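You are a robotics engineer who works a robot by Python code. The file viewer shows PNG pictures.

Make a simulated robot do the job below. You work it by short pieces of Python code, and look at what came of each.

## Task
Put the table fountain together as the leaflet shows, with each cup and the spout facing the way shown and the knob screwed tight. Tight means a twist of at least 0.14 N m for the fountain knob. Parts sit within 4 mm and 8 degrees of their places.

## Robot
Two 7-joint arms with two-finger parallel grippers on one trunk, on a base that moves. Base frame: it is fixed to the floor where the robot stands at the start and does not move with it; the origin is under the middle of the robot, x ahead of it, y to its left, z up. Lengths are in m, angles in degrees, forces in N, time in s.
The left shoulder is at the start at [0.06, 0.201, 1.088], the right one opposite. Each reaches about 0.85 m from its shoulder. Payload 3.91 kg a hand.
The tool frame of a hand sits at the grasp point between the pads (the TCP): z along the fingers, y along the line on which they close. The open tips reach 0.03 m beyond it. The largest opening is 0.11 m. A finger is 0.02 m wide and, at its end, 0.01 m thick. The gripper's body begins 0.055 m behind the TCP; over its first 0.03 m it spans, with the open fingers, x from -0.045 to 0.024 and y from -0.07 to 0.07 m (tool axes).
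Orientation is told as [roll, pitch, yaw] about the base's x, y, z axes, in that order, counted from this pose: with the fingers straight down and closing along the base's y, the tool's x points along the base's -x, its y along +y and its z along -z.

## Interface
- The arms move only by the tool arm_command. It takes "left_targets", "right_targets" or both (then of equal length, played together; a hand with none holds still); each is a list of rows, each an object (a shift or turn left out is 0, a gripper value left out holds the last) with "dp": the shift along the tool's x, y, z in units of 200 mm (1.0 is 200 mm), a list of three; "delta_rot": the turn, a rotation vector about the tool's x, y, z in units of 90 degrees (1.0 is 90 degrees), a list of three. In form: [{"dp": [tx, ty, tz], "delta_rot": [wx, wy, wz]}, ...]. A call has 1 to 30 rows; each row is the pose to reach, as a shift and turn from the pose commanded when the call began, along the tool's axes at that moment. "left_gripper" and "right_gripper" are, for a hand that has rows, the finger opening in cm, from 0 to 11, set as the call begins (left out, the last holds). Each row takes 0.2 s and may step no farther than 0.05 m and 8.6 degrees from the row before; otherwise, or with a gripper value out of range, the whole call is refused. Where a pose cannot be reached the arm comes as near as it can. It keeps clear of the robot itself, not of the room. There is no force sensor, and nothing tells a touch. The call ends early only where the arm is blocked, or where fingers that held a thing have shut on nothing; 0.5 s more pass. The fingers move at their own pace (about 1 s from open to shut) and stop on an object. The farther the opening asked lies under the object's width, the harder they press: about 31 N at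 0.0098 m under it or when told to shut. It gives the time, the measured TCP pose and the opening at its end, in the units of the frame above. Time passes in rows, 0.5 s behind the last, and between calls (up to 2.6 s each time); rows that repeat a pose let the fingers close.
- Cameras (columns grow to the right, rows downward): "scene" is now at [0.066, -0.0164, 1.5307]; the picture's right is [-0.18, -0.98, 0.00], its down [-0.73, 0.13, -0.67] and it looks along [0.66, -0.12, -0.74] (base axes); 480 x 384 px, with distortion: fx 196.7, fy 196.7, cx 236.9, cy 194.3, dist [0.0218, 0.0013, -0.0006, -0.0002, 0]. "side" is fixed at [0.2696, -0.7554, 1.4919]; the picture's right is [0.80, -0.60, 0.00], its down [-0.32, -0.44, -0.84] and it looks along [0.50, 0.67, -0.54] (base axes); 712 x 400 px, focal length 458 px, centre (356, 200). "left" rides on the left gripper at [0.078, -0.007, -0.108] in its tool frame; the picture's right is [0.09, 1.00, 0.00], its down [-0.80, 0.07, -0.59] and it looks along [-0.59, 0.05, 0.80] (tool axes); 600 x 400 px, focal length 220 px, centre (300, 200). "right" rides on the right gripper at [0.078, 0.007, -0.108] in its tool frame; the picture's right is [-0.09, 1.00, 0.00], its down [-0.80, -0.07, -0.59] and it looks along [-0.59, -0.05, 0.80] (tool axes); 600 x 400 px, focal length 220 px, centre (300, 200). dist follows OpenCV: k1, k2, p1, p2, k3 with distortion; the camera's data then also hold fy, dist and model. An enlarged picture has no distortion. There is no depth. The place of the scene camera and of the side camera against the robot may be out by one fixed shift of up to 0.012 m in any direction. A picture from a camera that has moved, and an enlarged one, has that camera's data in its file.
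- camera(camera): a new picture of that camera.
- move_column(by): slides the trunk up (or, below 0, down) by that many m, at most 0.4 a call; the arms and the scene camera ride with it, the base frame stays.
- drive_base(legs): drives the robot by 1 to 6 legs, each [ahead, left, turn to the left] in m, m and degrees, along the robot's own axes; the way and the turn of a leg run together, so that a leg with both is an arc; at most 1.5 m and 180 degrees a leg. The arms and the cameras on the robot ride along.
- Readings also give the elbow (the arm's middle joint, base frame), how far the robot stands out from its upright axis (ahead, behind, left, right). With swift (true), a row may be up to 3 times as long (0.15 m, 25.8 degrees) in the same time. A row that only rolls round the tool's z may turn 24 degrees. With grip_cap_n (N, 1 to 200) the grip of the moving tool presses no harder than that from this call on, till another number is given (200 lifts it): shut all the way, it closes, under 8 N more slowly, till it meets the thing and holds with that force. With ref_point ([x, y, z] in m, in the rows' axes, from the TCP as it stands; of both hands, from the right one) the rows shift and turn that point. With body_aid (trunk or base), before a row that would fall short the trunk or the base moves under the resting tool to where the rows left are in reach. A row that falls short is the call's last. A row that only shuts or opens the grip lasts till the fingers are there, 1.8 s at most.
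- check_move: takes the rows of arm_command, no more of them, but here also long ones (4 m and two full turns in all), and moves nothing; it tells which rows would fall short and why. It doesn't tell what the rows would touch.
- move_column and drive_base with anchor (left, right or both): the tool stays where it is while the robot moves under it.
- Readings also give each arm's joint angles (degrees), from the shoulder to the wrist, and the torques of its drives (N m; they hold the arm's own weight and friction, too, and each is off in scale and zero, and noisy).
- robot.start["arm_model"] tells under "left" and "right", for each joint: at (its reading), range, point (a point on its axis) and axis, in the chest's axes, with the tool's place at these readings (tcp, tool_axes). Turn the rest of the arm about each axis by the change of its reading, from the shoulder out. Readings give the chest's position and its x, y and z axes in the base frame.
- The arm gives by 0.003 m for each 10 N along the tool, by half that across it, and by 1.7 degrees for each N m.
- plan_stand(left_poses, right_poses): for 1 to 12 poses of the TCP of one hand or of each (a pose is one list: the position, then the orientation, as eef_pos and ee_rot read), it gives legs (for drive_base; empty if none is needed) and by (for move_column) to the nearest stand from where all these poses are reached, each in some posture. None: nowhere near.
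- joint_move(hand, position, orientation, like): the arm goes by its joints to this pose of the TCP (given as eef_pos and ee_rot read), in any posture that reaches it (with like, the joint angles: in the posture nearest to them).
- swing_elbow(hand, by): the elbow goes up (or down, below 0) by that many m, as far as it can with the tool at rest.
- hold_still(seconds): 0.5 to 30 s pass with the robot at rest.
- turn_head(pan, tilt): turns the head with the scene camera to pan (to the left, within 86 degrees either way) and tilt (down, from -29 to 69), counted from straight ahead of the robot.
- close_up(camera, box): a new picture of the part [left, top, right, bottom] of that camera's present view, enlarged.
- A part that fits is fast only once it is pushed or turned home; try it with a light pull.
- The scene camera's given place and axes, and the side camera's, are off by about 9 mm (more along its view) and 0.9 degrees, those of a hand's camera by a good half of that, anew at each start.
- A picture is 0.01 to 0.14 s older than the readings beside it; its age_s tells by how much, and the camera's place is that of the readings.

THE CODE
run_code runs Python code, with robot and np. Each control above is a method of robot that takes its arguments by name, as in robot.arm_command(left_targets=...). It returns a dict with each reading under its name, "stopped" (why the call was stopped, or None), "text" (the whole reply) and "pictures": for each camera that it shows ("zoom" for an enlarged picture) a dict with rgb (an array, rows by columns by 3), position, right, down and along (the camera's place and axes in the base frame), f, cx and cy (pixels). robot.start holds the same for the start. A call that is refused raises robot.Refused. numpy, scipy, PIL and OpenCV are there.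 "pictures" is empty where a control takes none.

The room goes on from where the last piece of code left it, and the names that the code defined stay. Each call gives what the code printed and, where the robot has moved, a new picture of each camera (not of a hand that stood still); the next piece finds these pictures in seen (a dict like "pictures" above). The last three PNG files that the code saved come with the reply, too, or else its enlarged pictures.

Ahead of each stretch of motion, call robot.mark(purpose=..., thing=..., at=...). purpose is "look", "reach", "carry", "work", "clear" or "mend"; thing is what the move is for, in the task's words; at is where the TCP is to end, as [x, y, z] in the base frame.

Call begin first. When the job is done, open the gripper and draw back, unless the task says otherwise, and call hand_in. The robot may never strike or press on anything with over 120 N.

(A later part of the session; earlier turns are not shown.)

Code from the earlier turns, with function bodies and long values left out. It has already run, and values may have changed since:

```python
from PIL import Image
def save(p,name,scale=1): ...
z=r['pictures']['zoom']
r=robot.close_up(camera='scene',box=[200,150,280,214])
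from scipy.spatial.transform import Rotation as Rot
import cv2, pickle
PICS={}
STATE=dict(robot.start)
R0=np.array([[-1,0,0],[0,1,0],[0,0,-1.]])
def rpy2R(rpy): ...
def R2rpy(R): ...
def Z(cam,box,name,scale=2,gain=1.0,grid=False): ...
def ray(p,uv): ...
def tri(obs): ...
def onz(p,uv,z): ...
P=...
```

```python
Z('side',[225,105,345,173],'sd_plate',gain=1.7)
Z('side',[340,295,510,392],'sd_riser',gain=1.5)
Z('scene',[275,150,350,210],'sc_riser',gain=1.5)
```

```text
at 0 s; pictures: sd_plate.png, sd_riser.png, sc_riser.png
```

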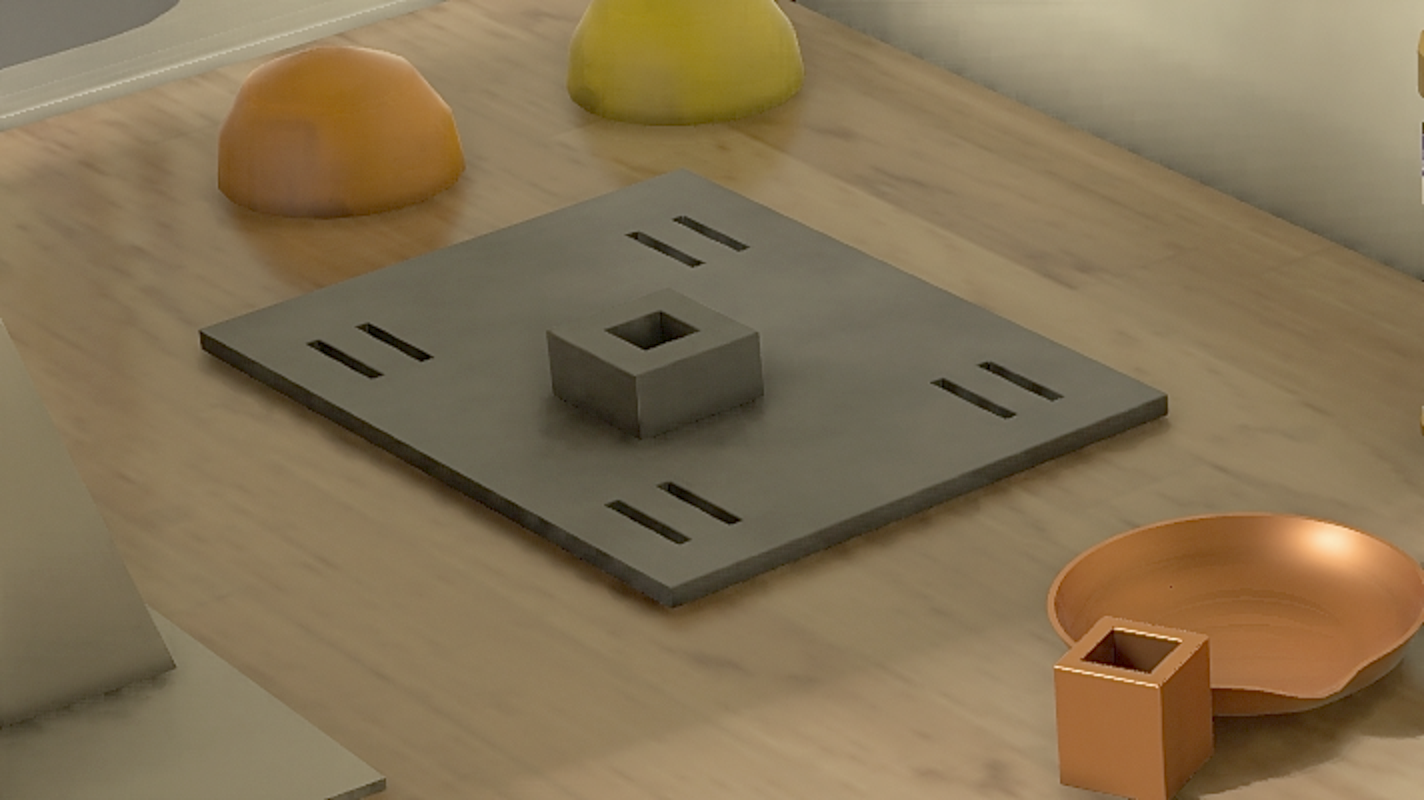

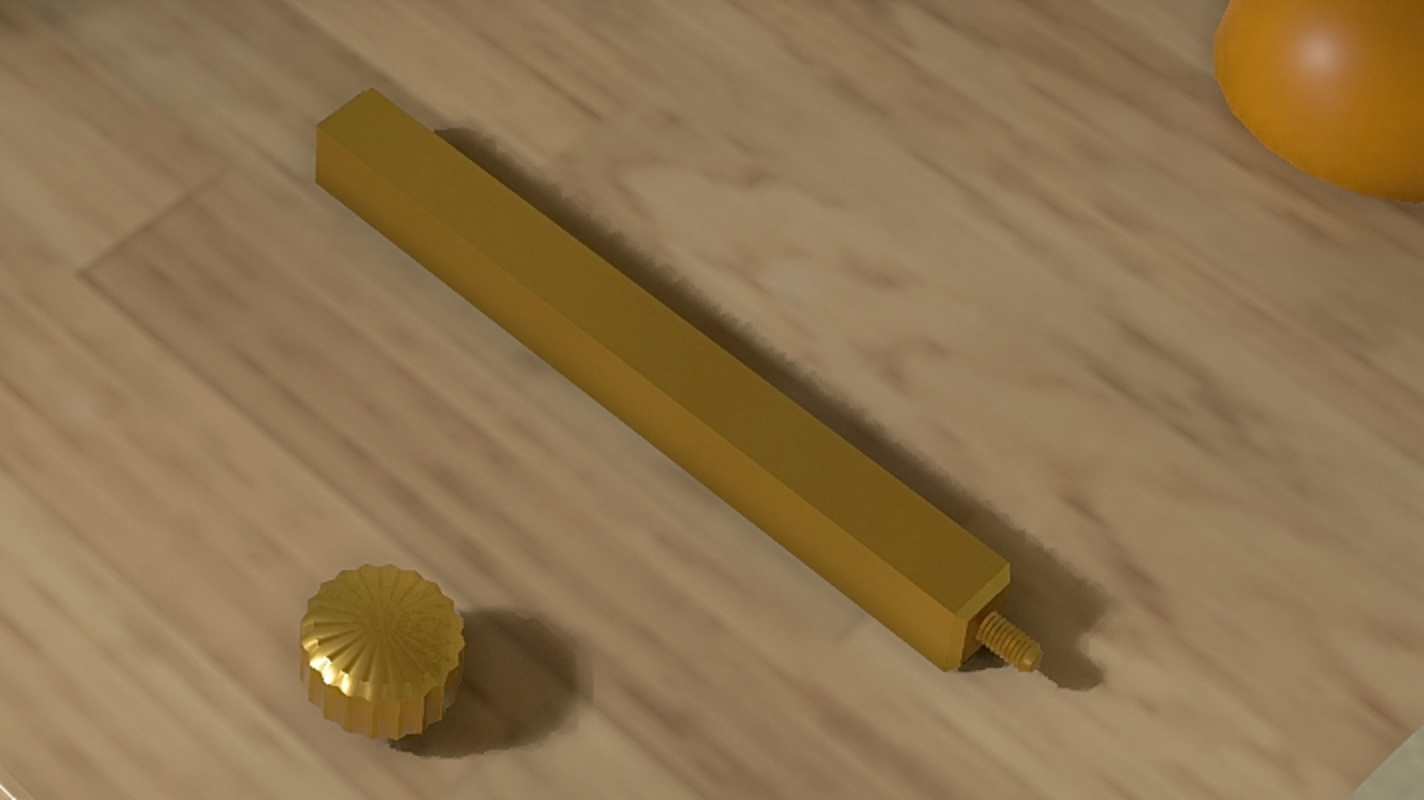

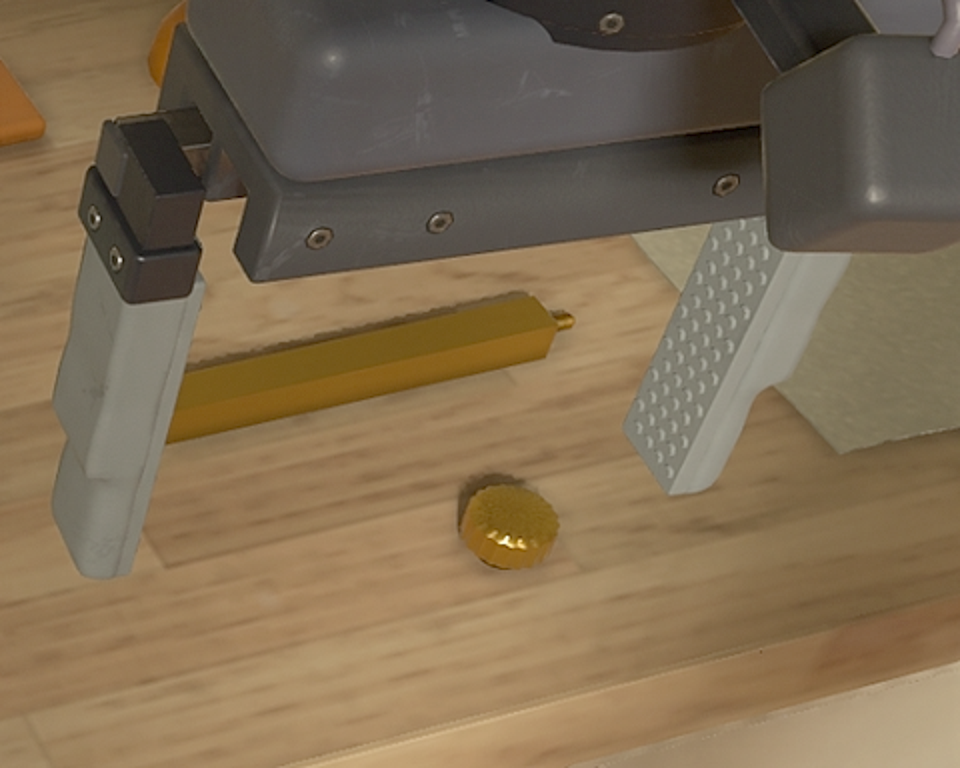

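```python
Z('scene',[152,135,232,199],'sc_cups',scale=2.5,gain=1.5)
Z('side',[300,140,425,210],'sd_cups',gain=1.6)
Z('left',[70,145,190,225],'l_pump',gain=1.7)
```

```text
at 0 s; pictures: sc_cups.png, sd_cups.png, l_pump.png
```

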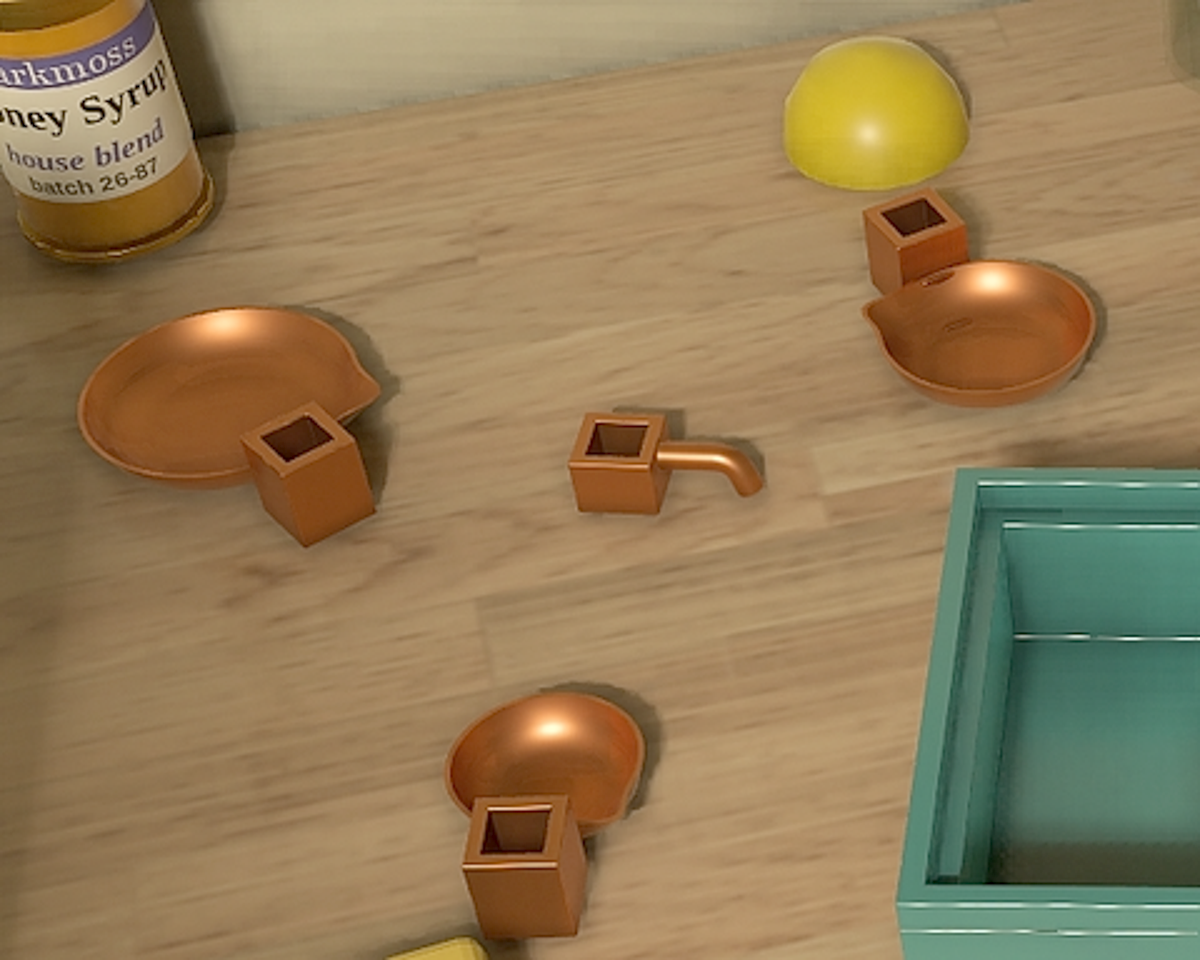

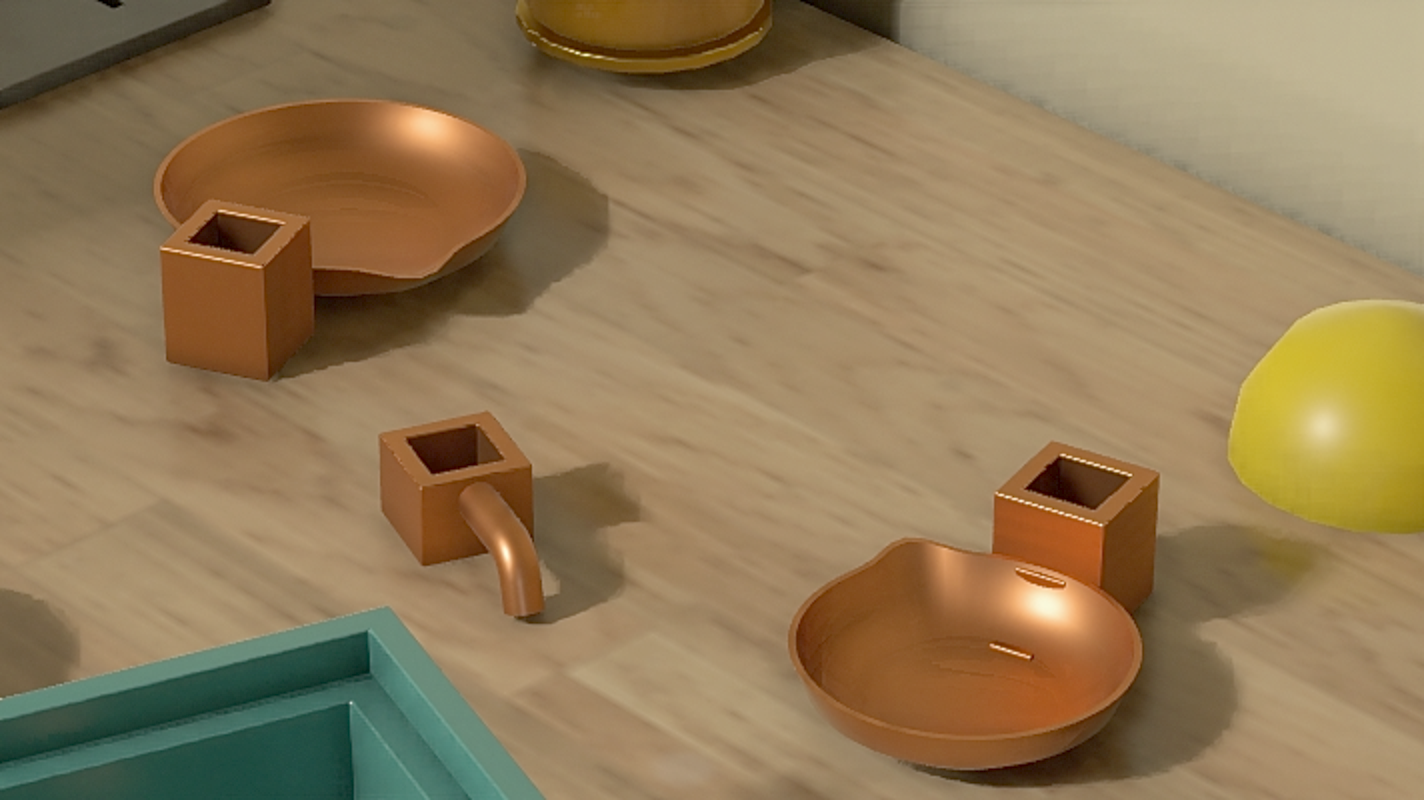

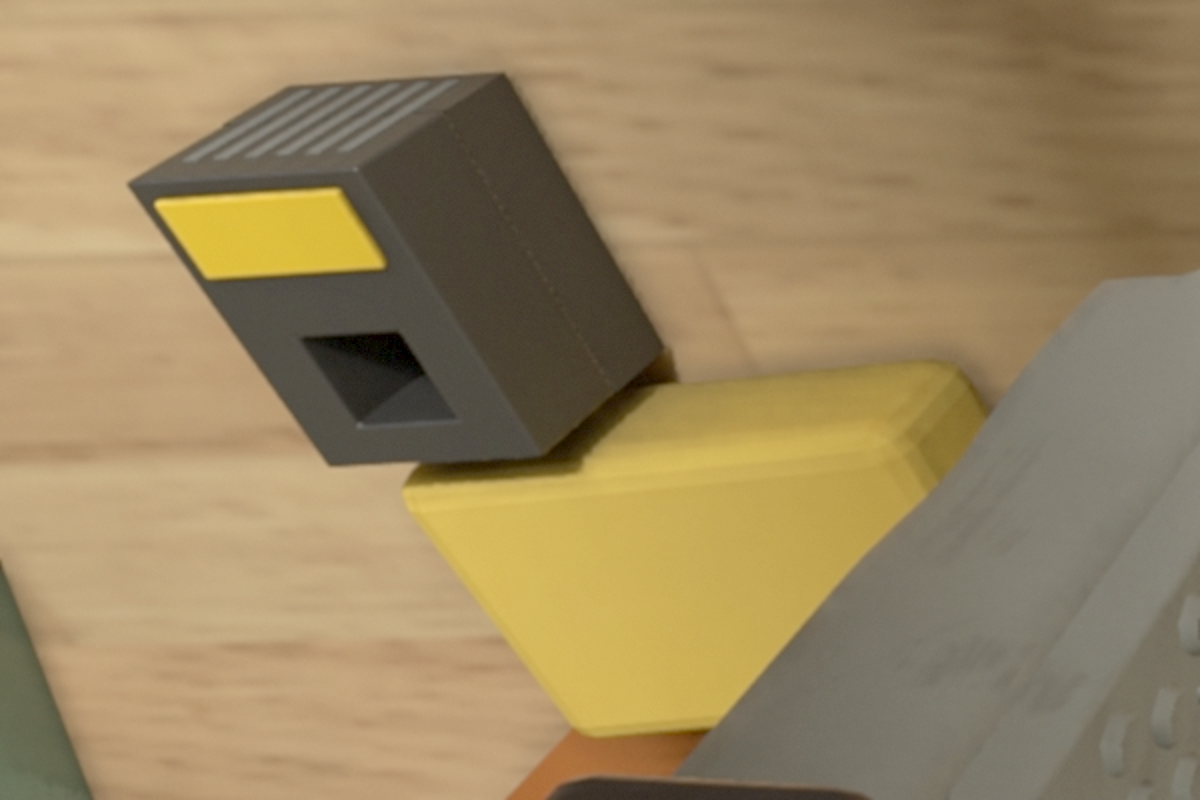

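```python
Z('side',[20,70,360,261],'sd_hand',gain=2.0)
Z('side',[120,170,270,254],'sd_fing',gain=2.0)
Z('scene',[270,90,400,194],'sc_hand',scale=2.5,gain=1.8)
```

```text
at 0 s; pictures: sd_hand.png, sd_fing.png, sc_hand.png
```

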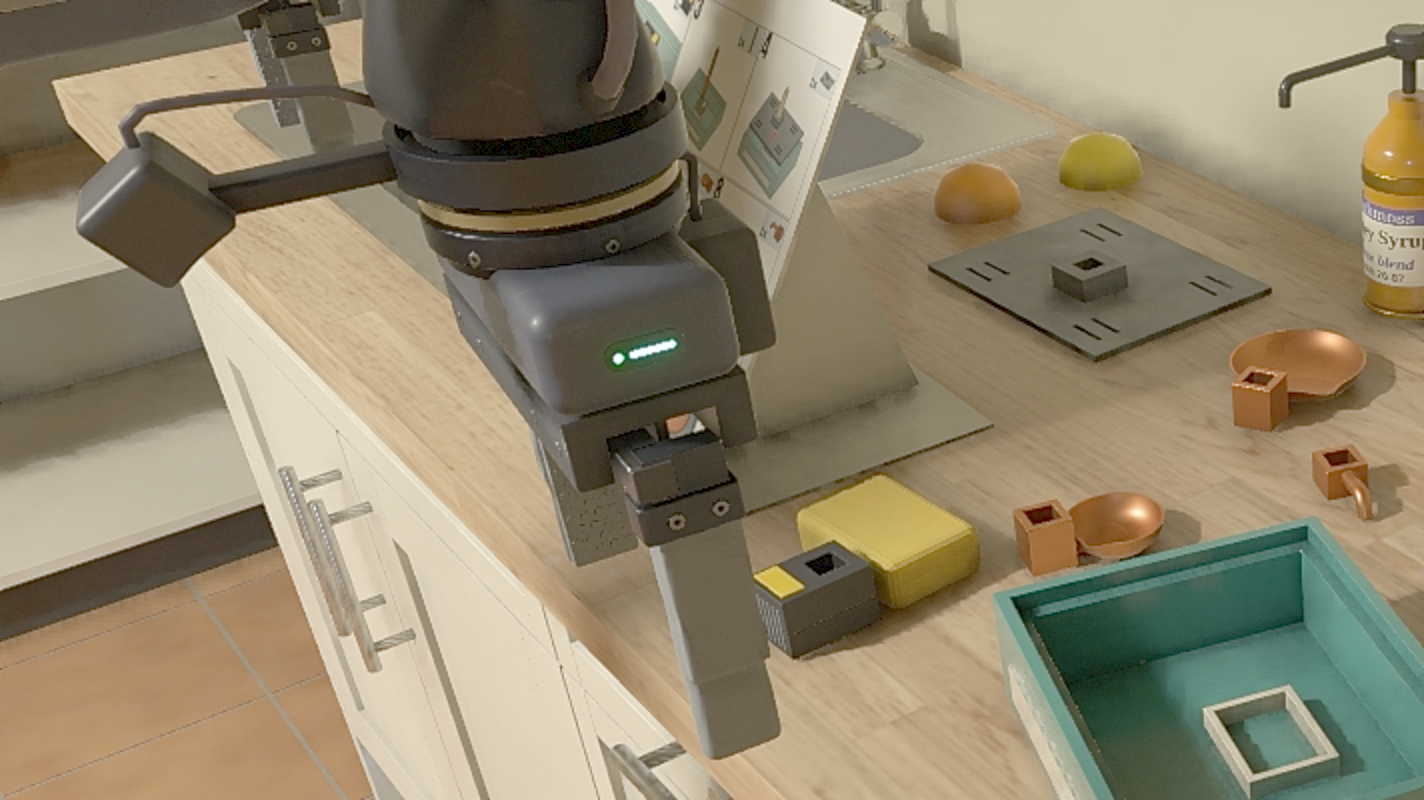

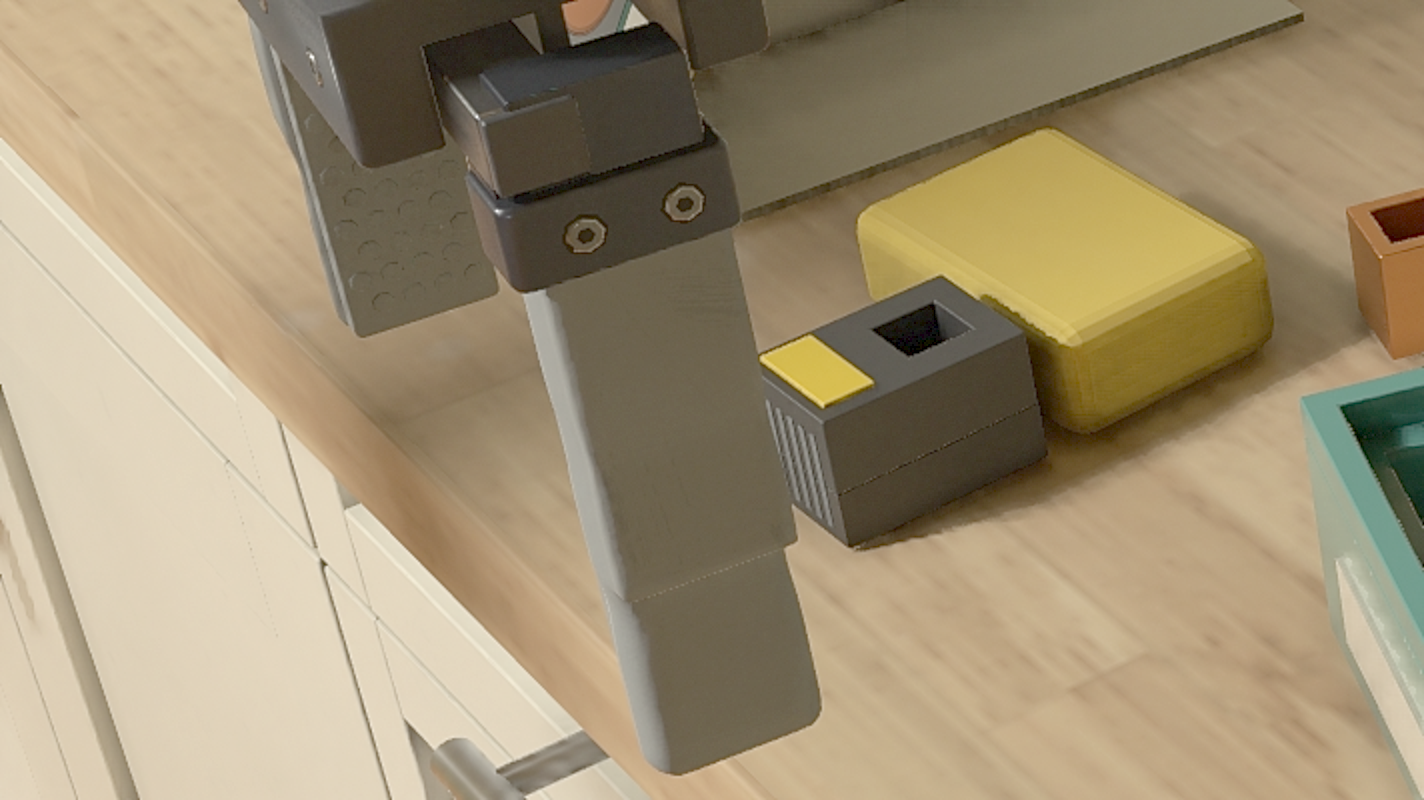

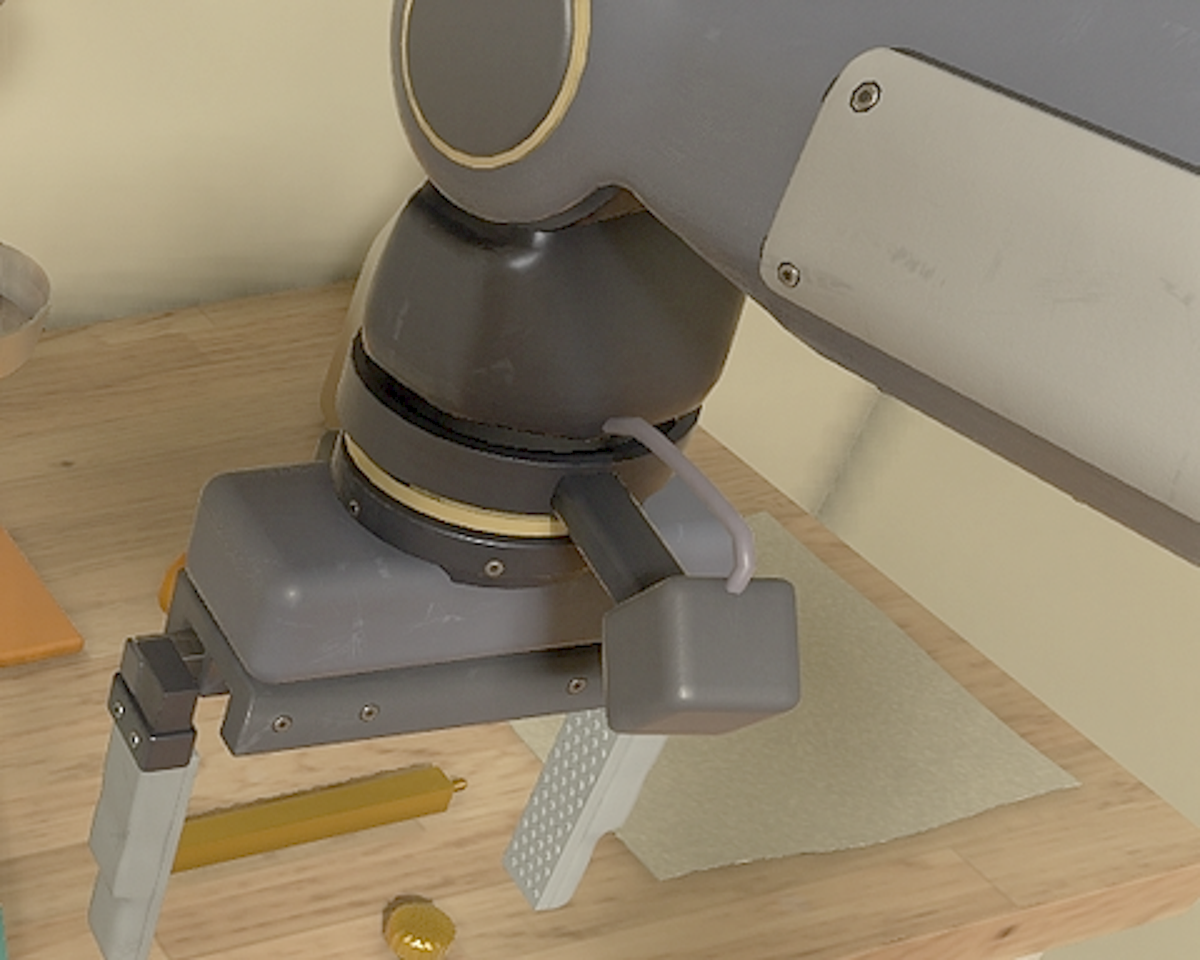

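```python
Z('right',[110,155,320,295],'r_f1',gain=1.5)
Z('right',[330,135,540,275],'r_f2',gain=1.5)
Z('left',[0,165,165,275],'l_basin',gain=1.5)
```

```text
at 0 s; pictures: r_f1.png, r_f2.png, l_basin.png
```

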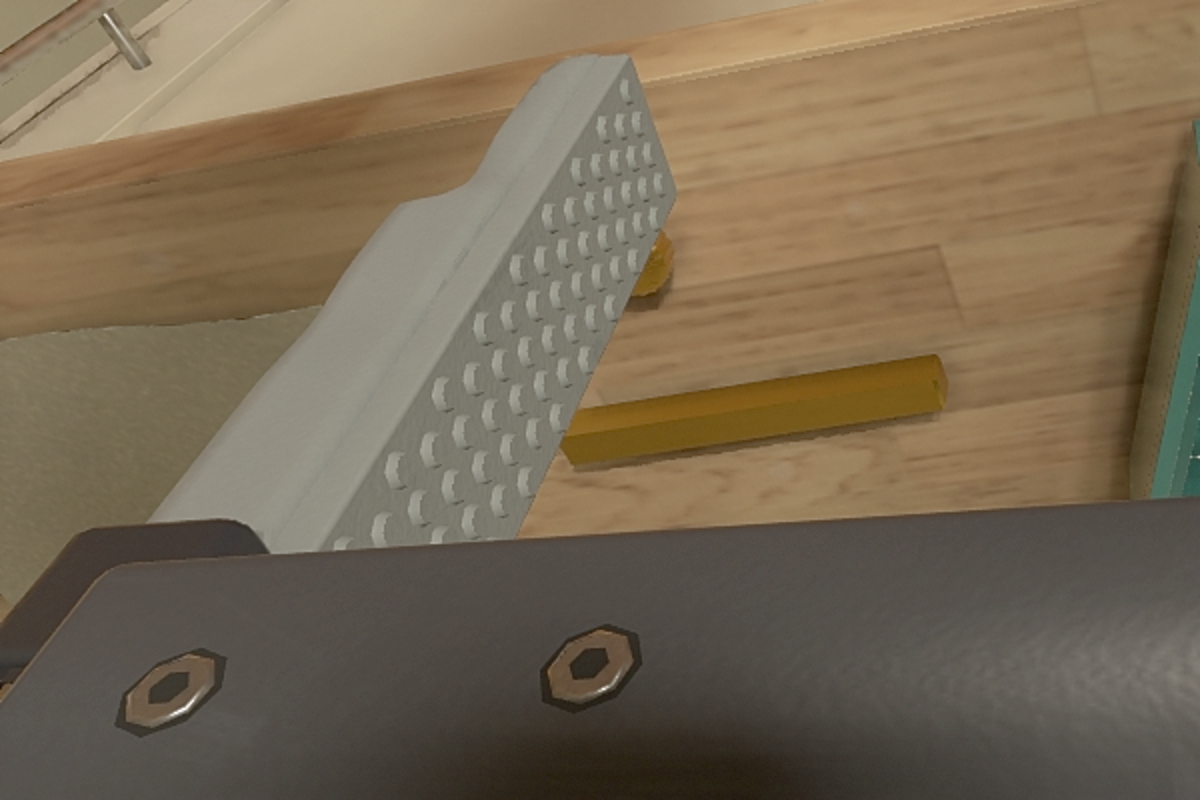

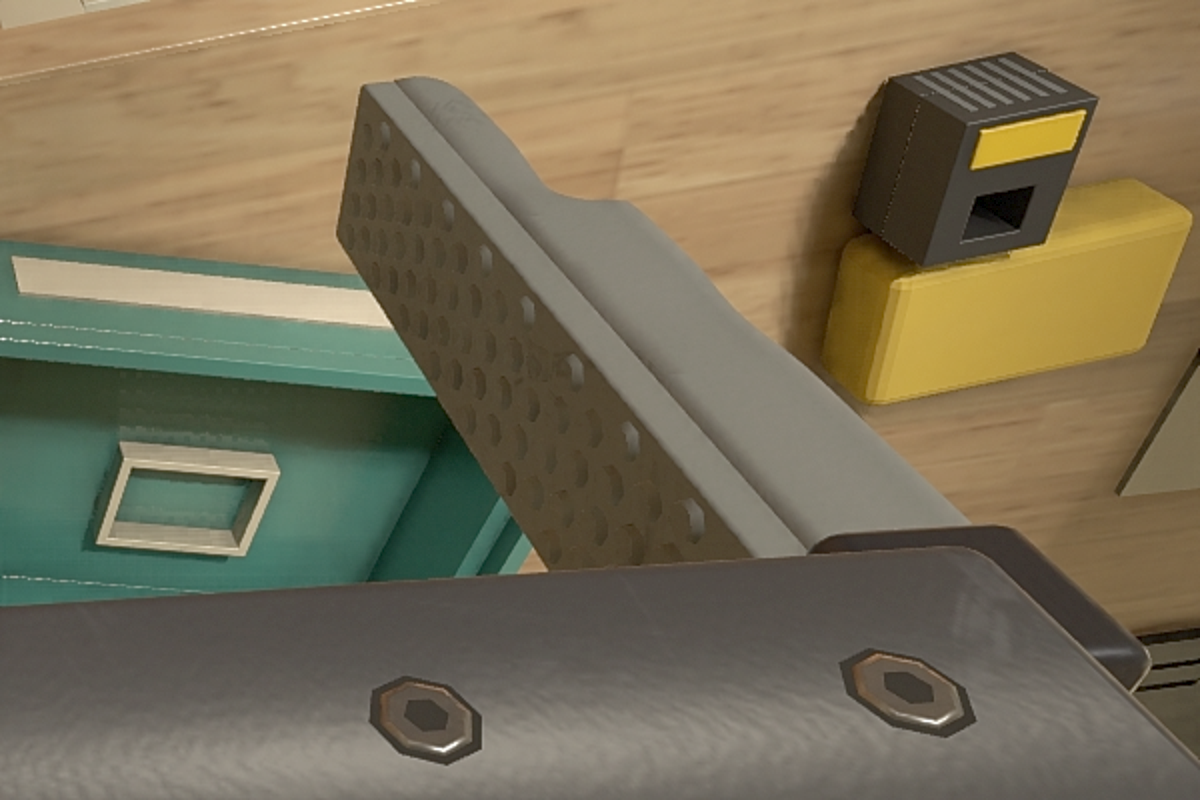

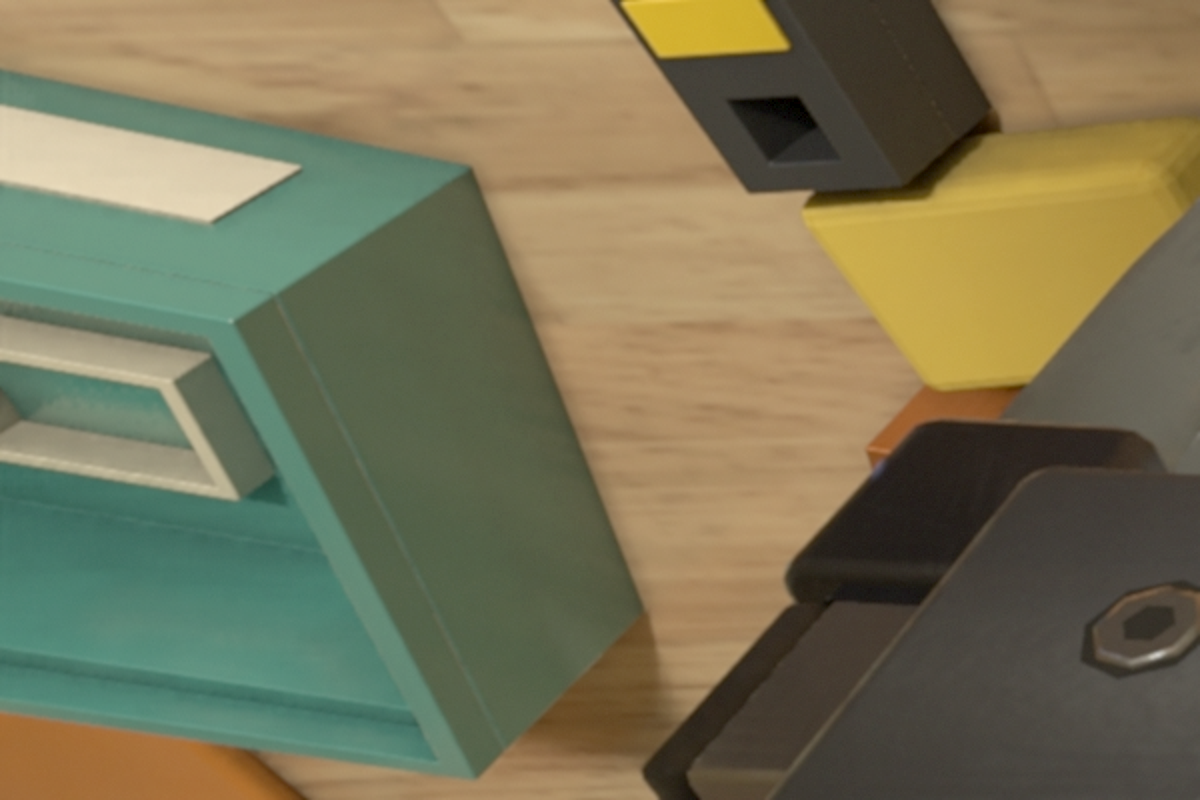

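```python
Z('left',[110,140,320,280],'l_f1',gain=1.6)
Z('left',[320,150,530,290],'l_f2',gain=1.6)
Z('scene',[0,175,110,263],'sc_lhand',scale=2.5,gain=2.0)
```

```text
at 0 s; pictures: l_f1.png, l_f2.png, sc_lhand.png
```

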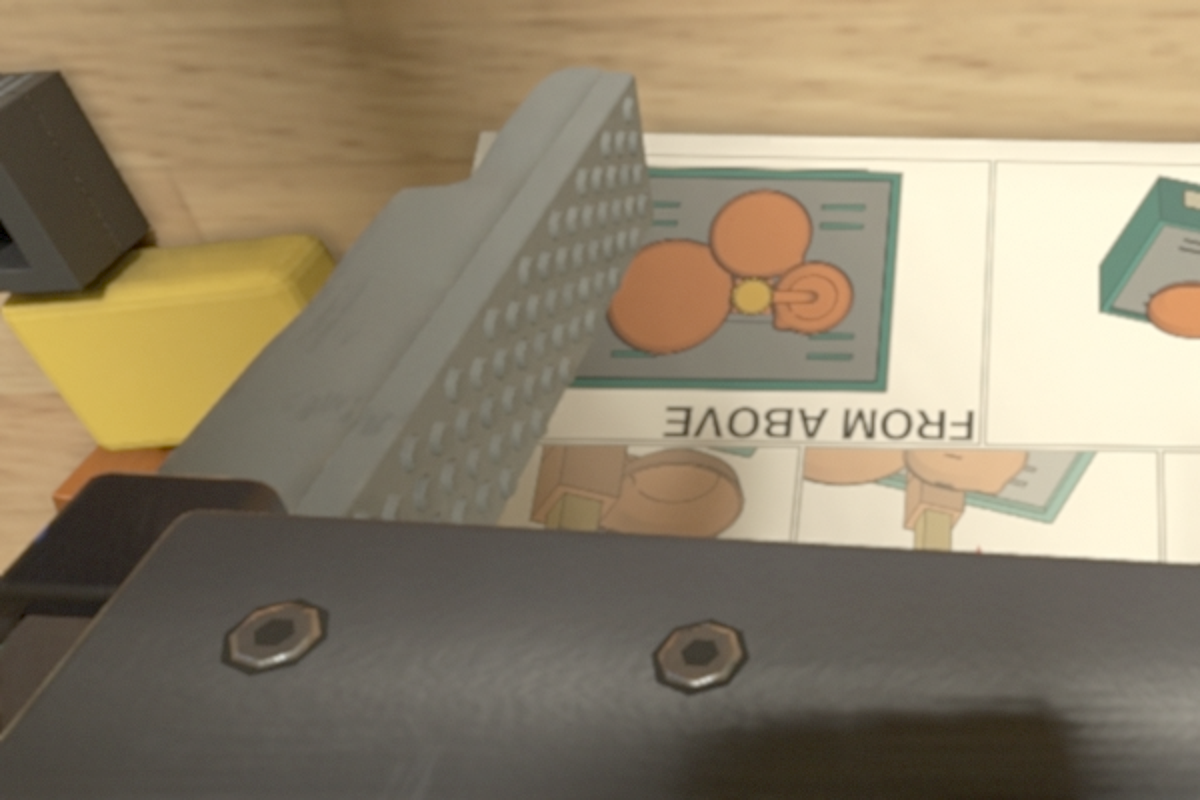

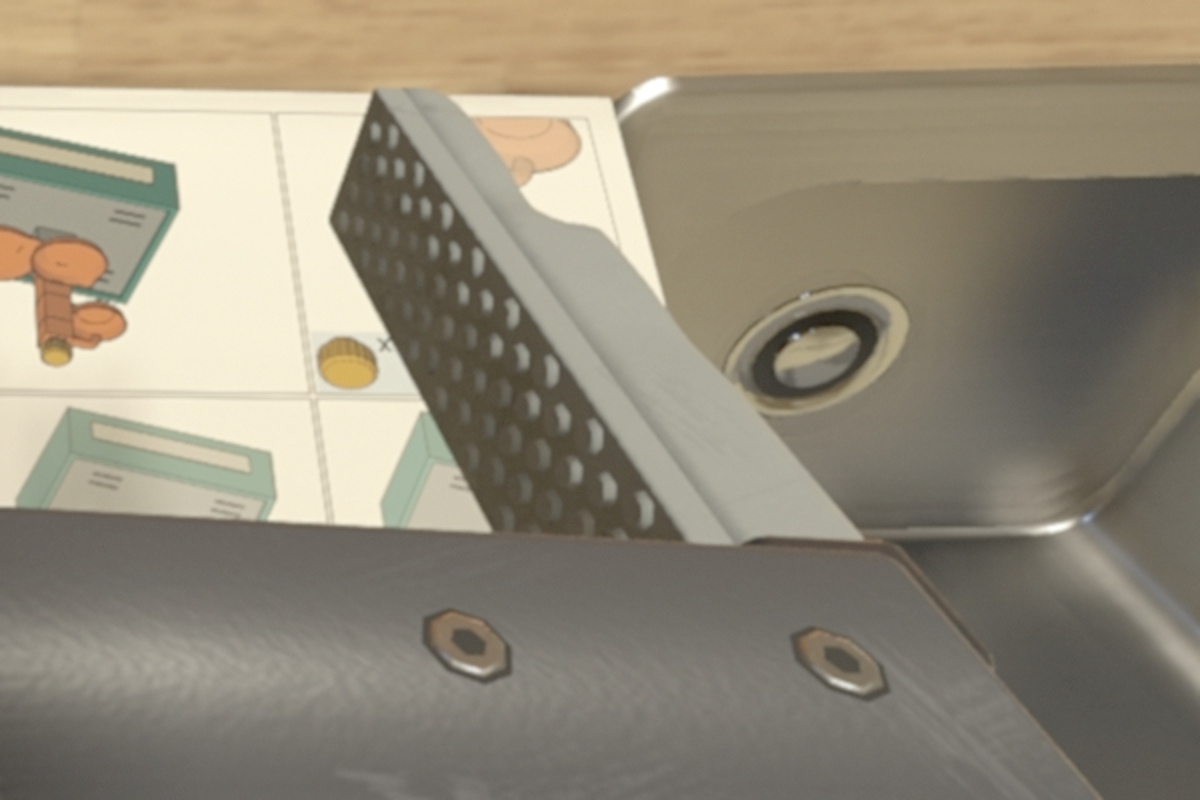

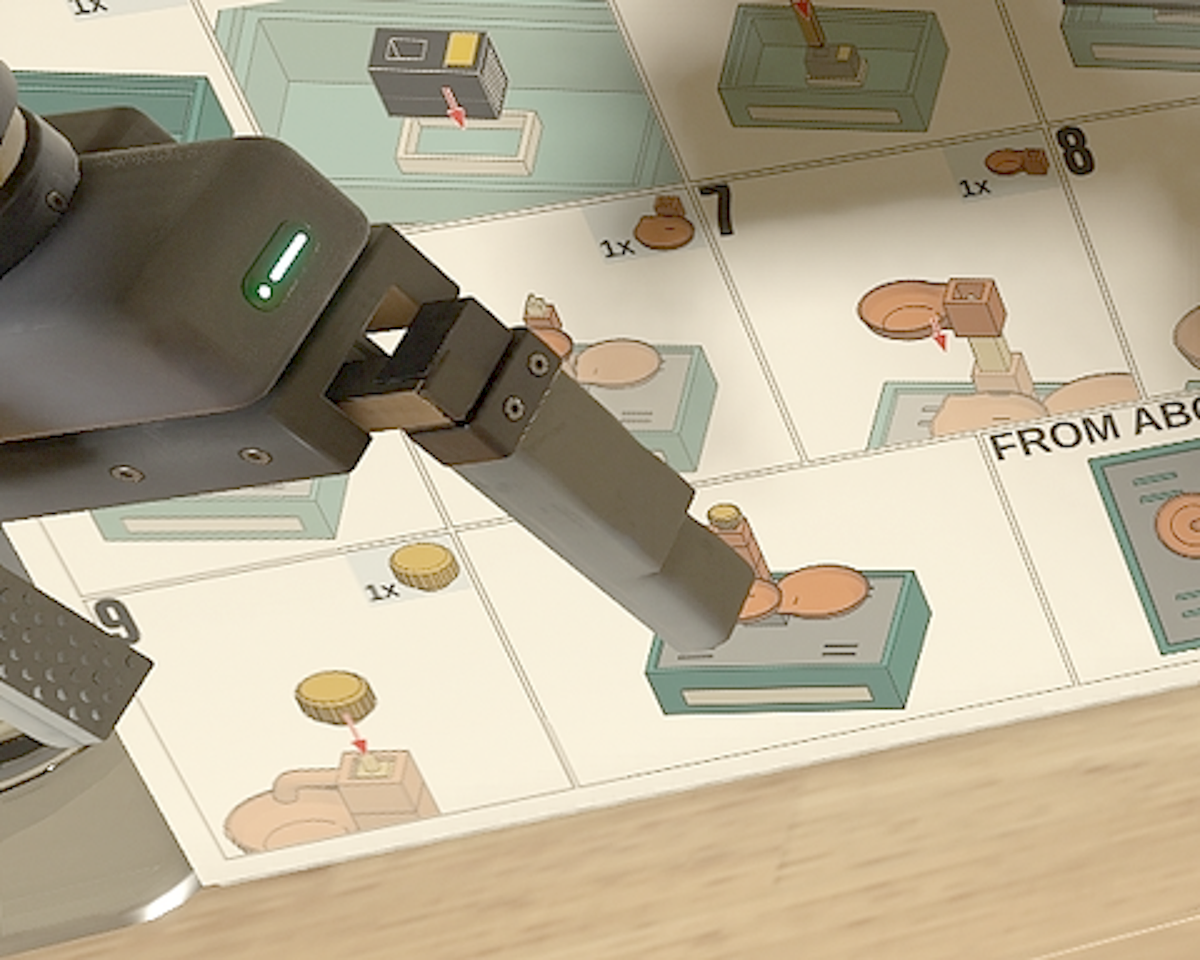

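```python
from scipy.optimize import least_squares
PAR={}; PRI={}; OBS=[]
def par(n,v,s=None):
    PAR[n]=np.atleast_1d(np.array(v,float))
    if s is not None: PRI[n]=(PAR[n].copy(),np.broadcast_to(np.array(s,float),PAR[n].shape).copy())
def Rz(d): 
    a=np.radians(d);c,s=np.cos(a),np.sin(a);return np.array([[c,-s,0],[s,c,0],[0,0,1.]])
def rv(v): return cv2.Rodrigues(np.radians(np.asarray(v,float)))[0]
def campose(p,Q=None):
    Q=Q or PAR
    if isinstance(p,str): p=PICS[p]
    if 'Rn' not in p:
        u,s,vt=np.linalg.svd(np.array([p['right'],p['down'],p['along']]).T); p['Rn']=u@vt
    R=p['Rn']; c=Q['cam_'+p['cam']]
    t=p['position']+R@c[:3]; R=R@rv(c[3:])
    k='n_%s_%.1f'%(p['cam'],p['state']['clock'])
    if k in Q: t=t+Q[k][:3]; R=rv(Q[k][3:])@R
    return t,R
def proj(p,X,Q=None):
    if isinstance(p,str): p=PICS[p]
    t,R=campose(p,Q); x=(np.asarray(X)-t)@R
    return np.stack([p['cx']+p['f']*x[...,0]/x[...,2],p['cy']+p['f']*x[...,1]/x[...,2]],-1)
def ray(p,uv):
    if isinstance(p,str): p=PICS[p]
    t,R=campose(p); d=R@np.array([(uv[0]-p['cx'])/p['f'],(uv[1]-p['cy'])/p['f'],1]); return t,d/np.linalg.norm(d)
def handpose(st,h,Q=None):
    Q=Q or PAR
    if h+'_R' not in st: st[h+'_R']=rpy2R(st[h+'_ee_rot'])
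    t=np.array(st[h+'_eef_pos']);R=st[h+'_R']
    k='h_%s_%.1f'%(h,st['clock'])
    if k in Q: t=t+Q[k][:3];R=rv(Q[k][3:])@R
    return t,R
def ob(pic,fn,uv,s=1.5,tag=''):
    p=PICS[pic]
    if p['cam']!='side':
        k='n_%s_%.1f'%(p['cam'],p['state']['clock'])
        if k not in PAR: par(k,np.zeros(6),[.0003]*3+[.05]*3)
    OBS.append((pic,fn,np.array(uv,float),s,tag))
def H(pic,h,loc):
    st=PICS[pic]['state']; k='h_%s_%.1f'%(h,st['clock'])
    if k not in PAR: par(k,np.zeros(6),[.0004]*3+[.08]*3)
    def fn(Q):
        t,R=handpose(st,h,Q); return t+R@np.array(loc(Q,st[h+'_finger_gap']))
    return fn
def scr(i): # body screws, -2,-1,1,2 along tool y
    return lambda Q,g:(Q['scr'][0],np.sign(i)*Q['scr'][abs(i)],Q['scr'][3])
def tip(sx,sy): return lambda Q,g:(sx*Q['tip'][0],sy*(g/2+Q['tip'][1]),Q['tip'][2])
def fscr(sx,sy): return lambda Q,g:(sx*Q['fscr'][0],sy*(g/2+Q['fscr'][1]),Q['fscr'][2])
def B(pose,dim,sx,sy,sz,off=None):
    def fn(Q):
        p=Q[pose];d=Q[dim]; l=np.array([sx*d[0],sy*(d[1] if len(d)==3 else d[0]),sz*d[-1]])
        if off: l[:2]+=Q[off]
        return np.array([p[0],p[1],Q['zt'][0]])+Rz(p[2])@l
    return fn
def solve(free=None,verbose=True,obs=None):
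    obs=obs or OBS
    names=free or list(PAR); sl={};i=0
    for n in names: sl[n]=slice(i,i+len(PAR[n])); i+=len(PAR[n])
    x0=np.concatenate([PAR[n] for n in names])
    pics=sorted(set(o[0] for o in obs)); idx={k:[j for j,o in enumerate(obs) if o[0]==k] for k in pics}
    UV=np.array([o[2] for o in obs]);S=np.array([o[3] for o in obs])
    def res(x):
        Q=dict(PAR); Q.update({n:x[sl[n]] for n in names})
        X=np.array([o[1](Q) for o in obs]); r=np.zeros((len(obs),2))
        for k in pics: r[idx[k]]=proj(k,X[idx[k]],Q)
        r=(r-UV)/S[:,None]
        return np.concatenate([r.ravel()]+[(Q[n]-PRI[n][0])/PRI[n][1] for n in names if n in PRI])
    s=least_squares(res,x0,x_scale='jac',loss='soft_l1',f_scale=2.,max_nfev=40)
    cov=np.linalg.pinv(s.jac.T@s.jac,rcond=1e-16); sd=np.sqrt(np.abs(np.diag(cov)))
    for n in names:
        PAR[n]=s.x[sl[n]].copy()
        if verbose and not n.startswith(('n_','h_')): print(n,PAR[n],'+-',sd[sl[n]])
    r=s.fun[:2*len(obs)].reshape(-1,2)
    print('rms',np.sqrt((r**2).mean()))
    for o,e in zip(obs,r):
        if np.linalg.norm(e)>2.5: print('  bad',o[0],o[2],e*o[3])
par('cam_scene',np.zeros(6),[.012]*3+[.9]*3);par('cam_side',np.zeros(6),[.012]*3+[.9]*3)
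par('cam_left',np.zeros(6),[.004]*3+[.5]*3);par('cam_right',np.zeros(6),[.004]*3+[.5]*3)
par('zt',[.905]);par('scr',[.02,.03,.05,-.06]);par('tip',[.0105,0,.03],[.002,.001,.001]);par('fscr',[.008,.02,-.045])
par('basin',[.634,-.136,-11.6]);par('basin_d',[.085,.11,.06]);par('frame_o',[.015,.005]);par('frame_d',[.023,.031,.018])
par('pump',[.53,.1,0]);par('pump_d',[.027,.019,.04]);par('sock_o',[.01,0],[.1,.0001]);par('sock_d',[.009,.04])
par('frame_i',[.019,.027,.018]);par('basin_i',[.08,.105,.06])
def many(pic,pose,dim,lst,off=None,s=1.5):
    for (sx,sy,sz),uv in lst: ob(pic,B(pose,dim,sx,sy,sz,off),uv,s)
FL,FR,BL,BR=(-1,1,1),(-1,-1,1),(1,1,1),(1,-1,1); FLb,FRb,BLb,BRb=(-1,1,0),(-1,-1,0),(1,1,0),(1,-1,0)
many('sc_basin','basin','basin_d',[(FL,(143,543)),(FR,(842,550)),(BL,(191,196)),(BR,(799,200)),(FRb,(821,673)),(FLb,(160,665))])
many('sd_basin','basin','basin_d',[(FL,(293,179)),(FR,(520,625)),(BL,(806,55)),(BR,(1121,441)),(BRb,(1115,613))])
many('r_basin','basin','basin_d',[(FR,(189,253)),(FRb,(168,97))])
many('l_basin','basin','basin_d',[(FL,(234,322)),(FLb,(471,167)),(BL,(476,778)),(BLb,(643,612))])
many('sc_basin','basin','basin_i',[(FL,(165,527)),(FR,(819,534)),(BL,(207,207)),(BR,(782,212))])
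many('sd_basin','basin','basin_i',[(FL,(318,184)),(FR,(535,600)),(BL,(794,69)),(BR,(1089,435))])
many('r_basin','basin','basin_i',[(FR,(217,283))])
many('sc_basin','basin','frame_d',[(FL,(393,461)),(FR,(567,462)),(BL,(396,371)),(BR,(566,372))],'frame_o')
many('sd_basin','basin','frame_d',[(FL,(628,361)),(FR,(701,479)),(BL,(765,324)),(BR,(844,436))],'frame_o')
many('r_basin','basin','frame_d',[(FL,(702,468)),(FR,(459,447)),(BL,(648,598)),(BR,(416,579))],'frame_o')
many('l_basin','basin','frame_d',[(FL,(173,382)),(BL,(239,499))],'frame_o')
many('sd_basin','basin','frame_i',[(FL,(643,364)),(FR,(707,466)),(BL,(757,333)),(BR,(827,432))],'frame_o')
many('r_basin','basin','frame_i',[(FL,(683,479)),(FR,(470,460)),(BL,(637,585)),(BR,(435,568))],'frame_o')
many('sc_pump','pump','pump_d',[(FL,(398,572)),(FR,(533,536)),(BL,(369,424)),(BR,(500,389)),(FLb,(424,646)),(FRb,(558,609))])
many('sd_pump','pump','pump_d',[(FR,(294,432)),(BL,(429,261)),(BR,(525,327)),(FRb,(325,575)),(BRb,(551,469))])
many('r_pump','pump','pump_d',[(FL,(807,204)),(FR,(530,260)),(BL,(694,510)),(BR,(440,559)),(FLb,(628,107)),(FRb,(368,162)),(BRb,(291,449))])
many('l_pump','pump','pump_d',[(FL,(357,170)),(FR,(128,184)),(BL,(541,456)),(BR,(330,465)),(FLb,(503,72)),(FRb,(289,86)),(BLb,(666,349))],s=2)
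many('sc_pump','pump','sock_d',[(FL,(416,481)),(FR,(480,464)),(BL,(408,433)),(BR,(471,417))],'sock_o')
many('sd_pump','pump','sock_d',[(FL,(348,323)),(FR,(393,356)),(BL,(421,291)),(BR,(468,322))],'sock_o')
many('r_pump','pump','sock_d',[(FL,(677,386)),(FR,(549,410)),(BL,(641,483)),(BR,(517,507))],'sock_o')
many('l_pump','pump','sock_d',[(FL,(399,332)),(FR,(302,337)),(BL,(458,420)),(BR,(359,425))],'sock_o',s=2)
# cups: local +x points to the bowl / nozzle
par('cupL',[.77,.16,25]);par('cupM',[.86,-.04,-165]);par('cupS',[.64,.08,-10]);par('spout',[.76,.06,-100])
for n in 'LMS': par('cup%s_d'%n,[.014,.035])
par('spout_d',[.014,.025]);par('hole_d',[.009,.035])
many('sc_cups','cupL','cupL_d',[(FL,(242,437)),(FR,(283,476)),(BL,(314,401)),(BR,(355,439)),(FRb,(306,547)),(BRb,(375,511))],s=2)
many('sd_cups','cupL','cupL_d',[(FL,(161,248)),(FR,(263,266)),(BL,(210,199)),(BR,(310,217)),(FRb,(268,380)),(FLb,(167,361))])
many('sc_cups','cupM','cupM_d',[(FL,(930,188)),(FR,(863,211)),(BL,(965,224)),(BR,(898,249))],s=2)
many('sd_cups','cupM','cupM_d',[(FL,(1159,472)),(FR,(1053,442)),(BL,(1104,524)),(BR,(995,493))])
many('sc_pump','cupS','cupS_d',[(FL,(451,175)),(FR,(538,173)),(BL,(461,113)),(BR,(547,111)),(FLb,(471,241)),(FRb,(555,238))])
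many('sd_pump','cupS','cupS_d',[(FL,(896,185)),(FR,(936,239)),(BL,(1011,154)),(BR,(1053,208)),(FRb,(951,358)),(BRb,(1066,328))])
many('sd_pump','cupS','hole_d',[(FL,(922,187)),(FR,(948,225)),(BL,(998,167)),(BR,(1026,204))])
many('sc_cups','spout','spout_d',[(FL,(585,413)),(FR,(569,465)),(BL,(665,415)),(BR,(651,467)),(FRb,(579,512)),(BRb,(658,514))],s=2)
many('sd_cups','spout','spout_d',[(FL,(487,411)),(FR,(380,435)),(BL,(531,463)),(BR,(420,487)),(BRb,(424,565))])
# hands
for pic,h,l in [('r_f1','right',[(scr(-2),(170,688)),(scr(-1),(590,664)),(tip(1,-1),(630,55)),(tip(-1,-1),(677,195))]),
 ('r_f2','right',[(scr(1),(426,715)),(scr(2),(908,687)),(tip(1,1),(362,85)),(tip(-1,1),(336,238))]),
 ('l_f1','left',[(scr(-2),(275,632)),(scr(-1),(700,653)),(tip(1,-1),(634,74)),(tip(-1,-1),(654,220))]),
 ('l_f2','left',[(scr(1),(467,642)),(scr(2),(841,659)),(tip(1,1),(376,89)),(tip(-1,1),(329,220))]),
 ('sc_riser','right',[(scr(2),(319,238)),(scr(1),(440,222)),(scr(-1),(727,185)),(tip(1,-1),(670,494)),(tip(-1,-1),(623,429)),(fscr(1,1),(116,259)),(fscr(-1,1),(95,216))]),
 ('sd_fing','right',[(fscr(1,-1),(586,235)),(fscr(-1,-1),(684,203)),(tip(1,1),(358,338)),(tip(-1,1),(499,294))]),
 ('sc_lhand','left',[(scr(-2),(255,456)),(scr(-1),(126,473)),(fscr(1,-1),(514,408)),(fscr(-1,-1),(538,364)),(tip(1,1),(105,742)),(tip(-1,1),(154,662))]),
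 ('sd_hand','left',[(fscr(1,-1),(292,46)),(fscr(-1,-1),(316,42))])]:
    for loc,uv in l: ob(pic,H(pic,h,loc),uv,2.)
import time;t0=time.time();solve();print(time.time()-t0)
for k in PAR:
    if k[:2] in('n_','h_'): print(k,PAR[k])
```

```text
cam_scene [-0.0016  0.0078  0.0051  0.2184  0.1597  0.6775] +- [0.0008 0.001  0.001  0.0857 0.0816 0.0654]
cam_side [-0.0046 -0.0017  0.0063  0.4163  0.2357  0.1291] +- [0.0008 0.0011 0.0017 0.0489 0.0675 0.0543]
cam_left [-0.0038  0.0001  0.0026 -0.0743  0.4127  0.4284] +- [0.0005 0.0008 0.0011 0.0942 0.0834 0.0798]
cam_right [-0.0035  0.0003  0.0086 -0.1447 -0.156   0.1404] +- [0.0005 0.0008 0.0011 0.0889 0.0779 0.0681]
zt [0.9118] +- [0.0012]
scr [ 0.0236  0.0252  0.046  -0.0645] +- [0.0003 0.0001 0.0002 0.0011]
tip [0.0097 0.001  0.0295] +- [0.0001 0.0002 0.001 ]
fscr [ 0.0055  0.0164 -0.049 ] +- [0.0001 0.0003 0.001 ]
basin [  0.6307  -0.136  -11.8237] +- [0.0008 0.0005 0.0667]
basin_d [0.0845 0.1097 0.0603] +- [0.0002 0.0002 0.0002]
frame_o [0.016 0.004] +- [0.0002 0.0002]
frame_d [0.0223 0.0305 0.0177] +- [0.0002 0.0001 0.0002]
pump [0.5188 0.1013 8.7433] +- [0.0006 0.0004 0.1278]
pump_d [0.0257 0.0177 0.0342] +- [0.0001 0.0001 0.0002]
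sock_o [ 0.01 -0.  ] +- [0.0001 0.0001]
sock_d [0.0084 0.0345] +- [0.0001 0.0002]
frame_i [0.0184 0.0267 0.0178] +- [0.0002 0.0002 0.0003]
basin_i [0.078  0.1031 0.0606] +- [0.0003 0.0002 0.0003]
cupL [ 0.8273  0.1497 26.7961] +- [0.0014 0.001  1.9533]
cupM [   0.9073   -0.0487 -158.3585] +- [0.0015 0.0007 0.5834]
cupS [ 0.6453  0.0872 -8.12  ] +- [0.0009 0.0005 0.3996]
spout [   0.8211    0.0551 -103.4612] +- [0.0013 0.0006 0.5349]
cupL_d [0.0121 0.0301] +- [0.0002 0.0005]
cupM_d [0.0126 0.0293] +- [0.0001 0.0005]
cupS_d [0.0127 0.029 ] +- [0.0001 0.0002]
spout_d [0.0126 0.0192] +- [0.0001 0.0003]
hole_d [0.0084 0.0291] +- [0.0001 0.0003]
rms 4.346666176472574
  bad l_pump [302. 337.] [-6.0652  0.8453]
  bad sc_cups [242. 437.] [39.5953 36.1267]
  bad sc_cups [283. 476.] [ 71.5558 -33.9244]
  bad sc_cups [314. 401.] [-65.9851  32.383 ]
  bad sc_cups [355. 439.] [-34.6919 -35.8081]
  bad sc_cups [306. 547.] [ 70.8866 -30.1547]
  bad sc_cups [375. 511.] [-31.8646 -33.1528]
  bad sd_cups [161. 248.] [ 1.1058 -4.6276]
  bad sd_cups [263. 266.] [-7.7048 -0.2104]
  bad sd_cups [210. 199.] [6.4049 0.333 ]
  bad sd_cups [310. 217.] [-1.4276  4.0672]
  bad sd_cups [268. 380.] [-7.5313  3.3147]
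4.5534186363220215
n_scene_0.0 [-0.      0.     -0.      0.0008 -0.0008 -0.0018]
n_right_0.0 [ 0.     -0.     -0.     -0.0005 -0.0014 -0.002 ]
n_left_0.0 [ 0.     -0.     -0.      0.0055 -0.0003 -0.0009]
h_right_0.0 [-0.0001  0.     -0.     -0.0032 -0.0055  0.0139]
h_left_0.0 [ 0.0001  0.0001  0.0001 -0.0473  0.0137  0.0346]
at 0 s; pictures: none, as the robot has not moved
```

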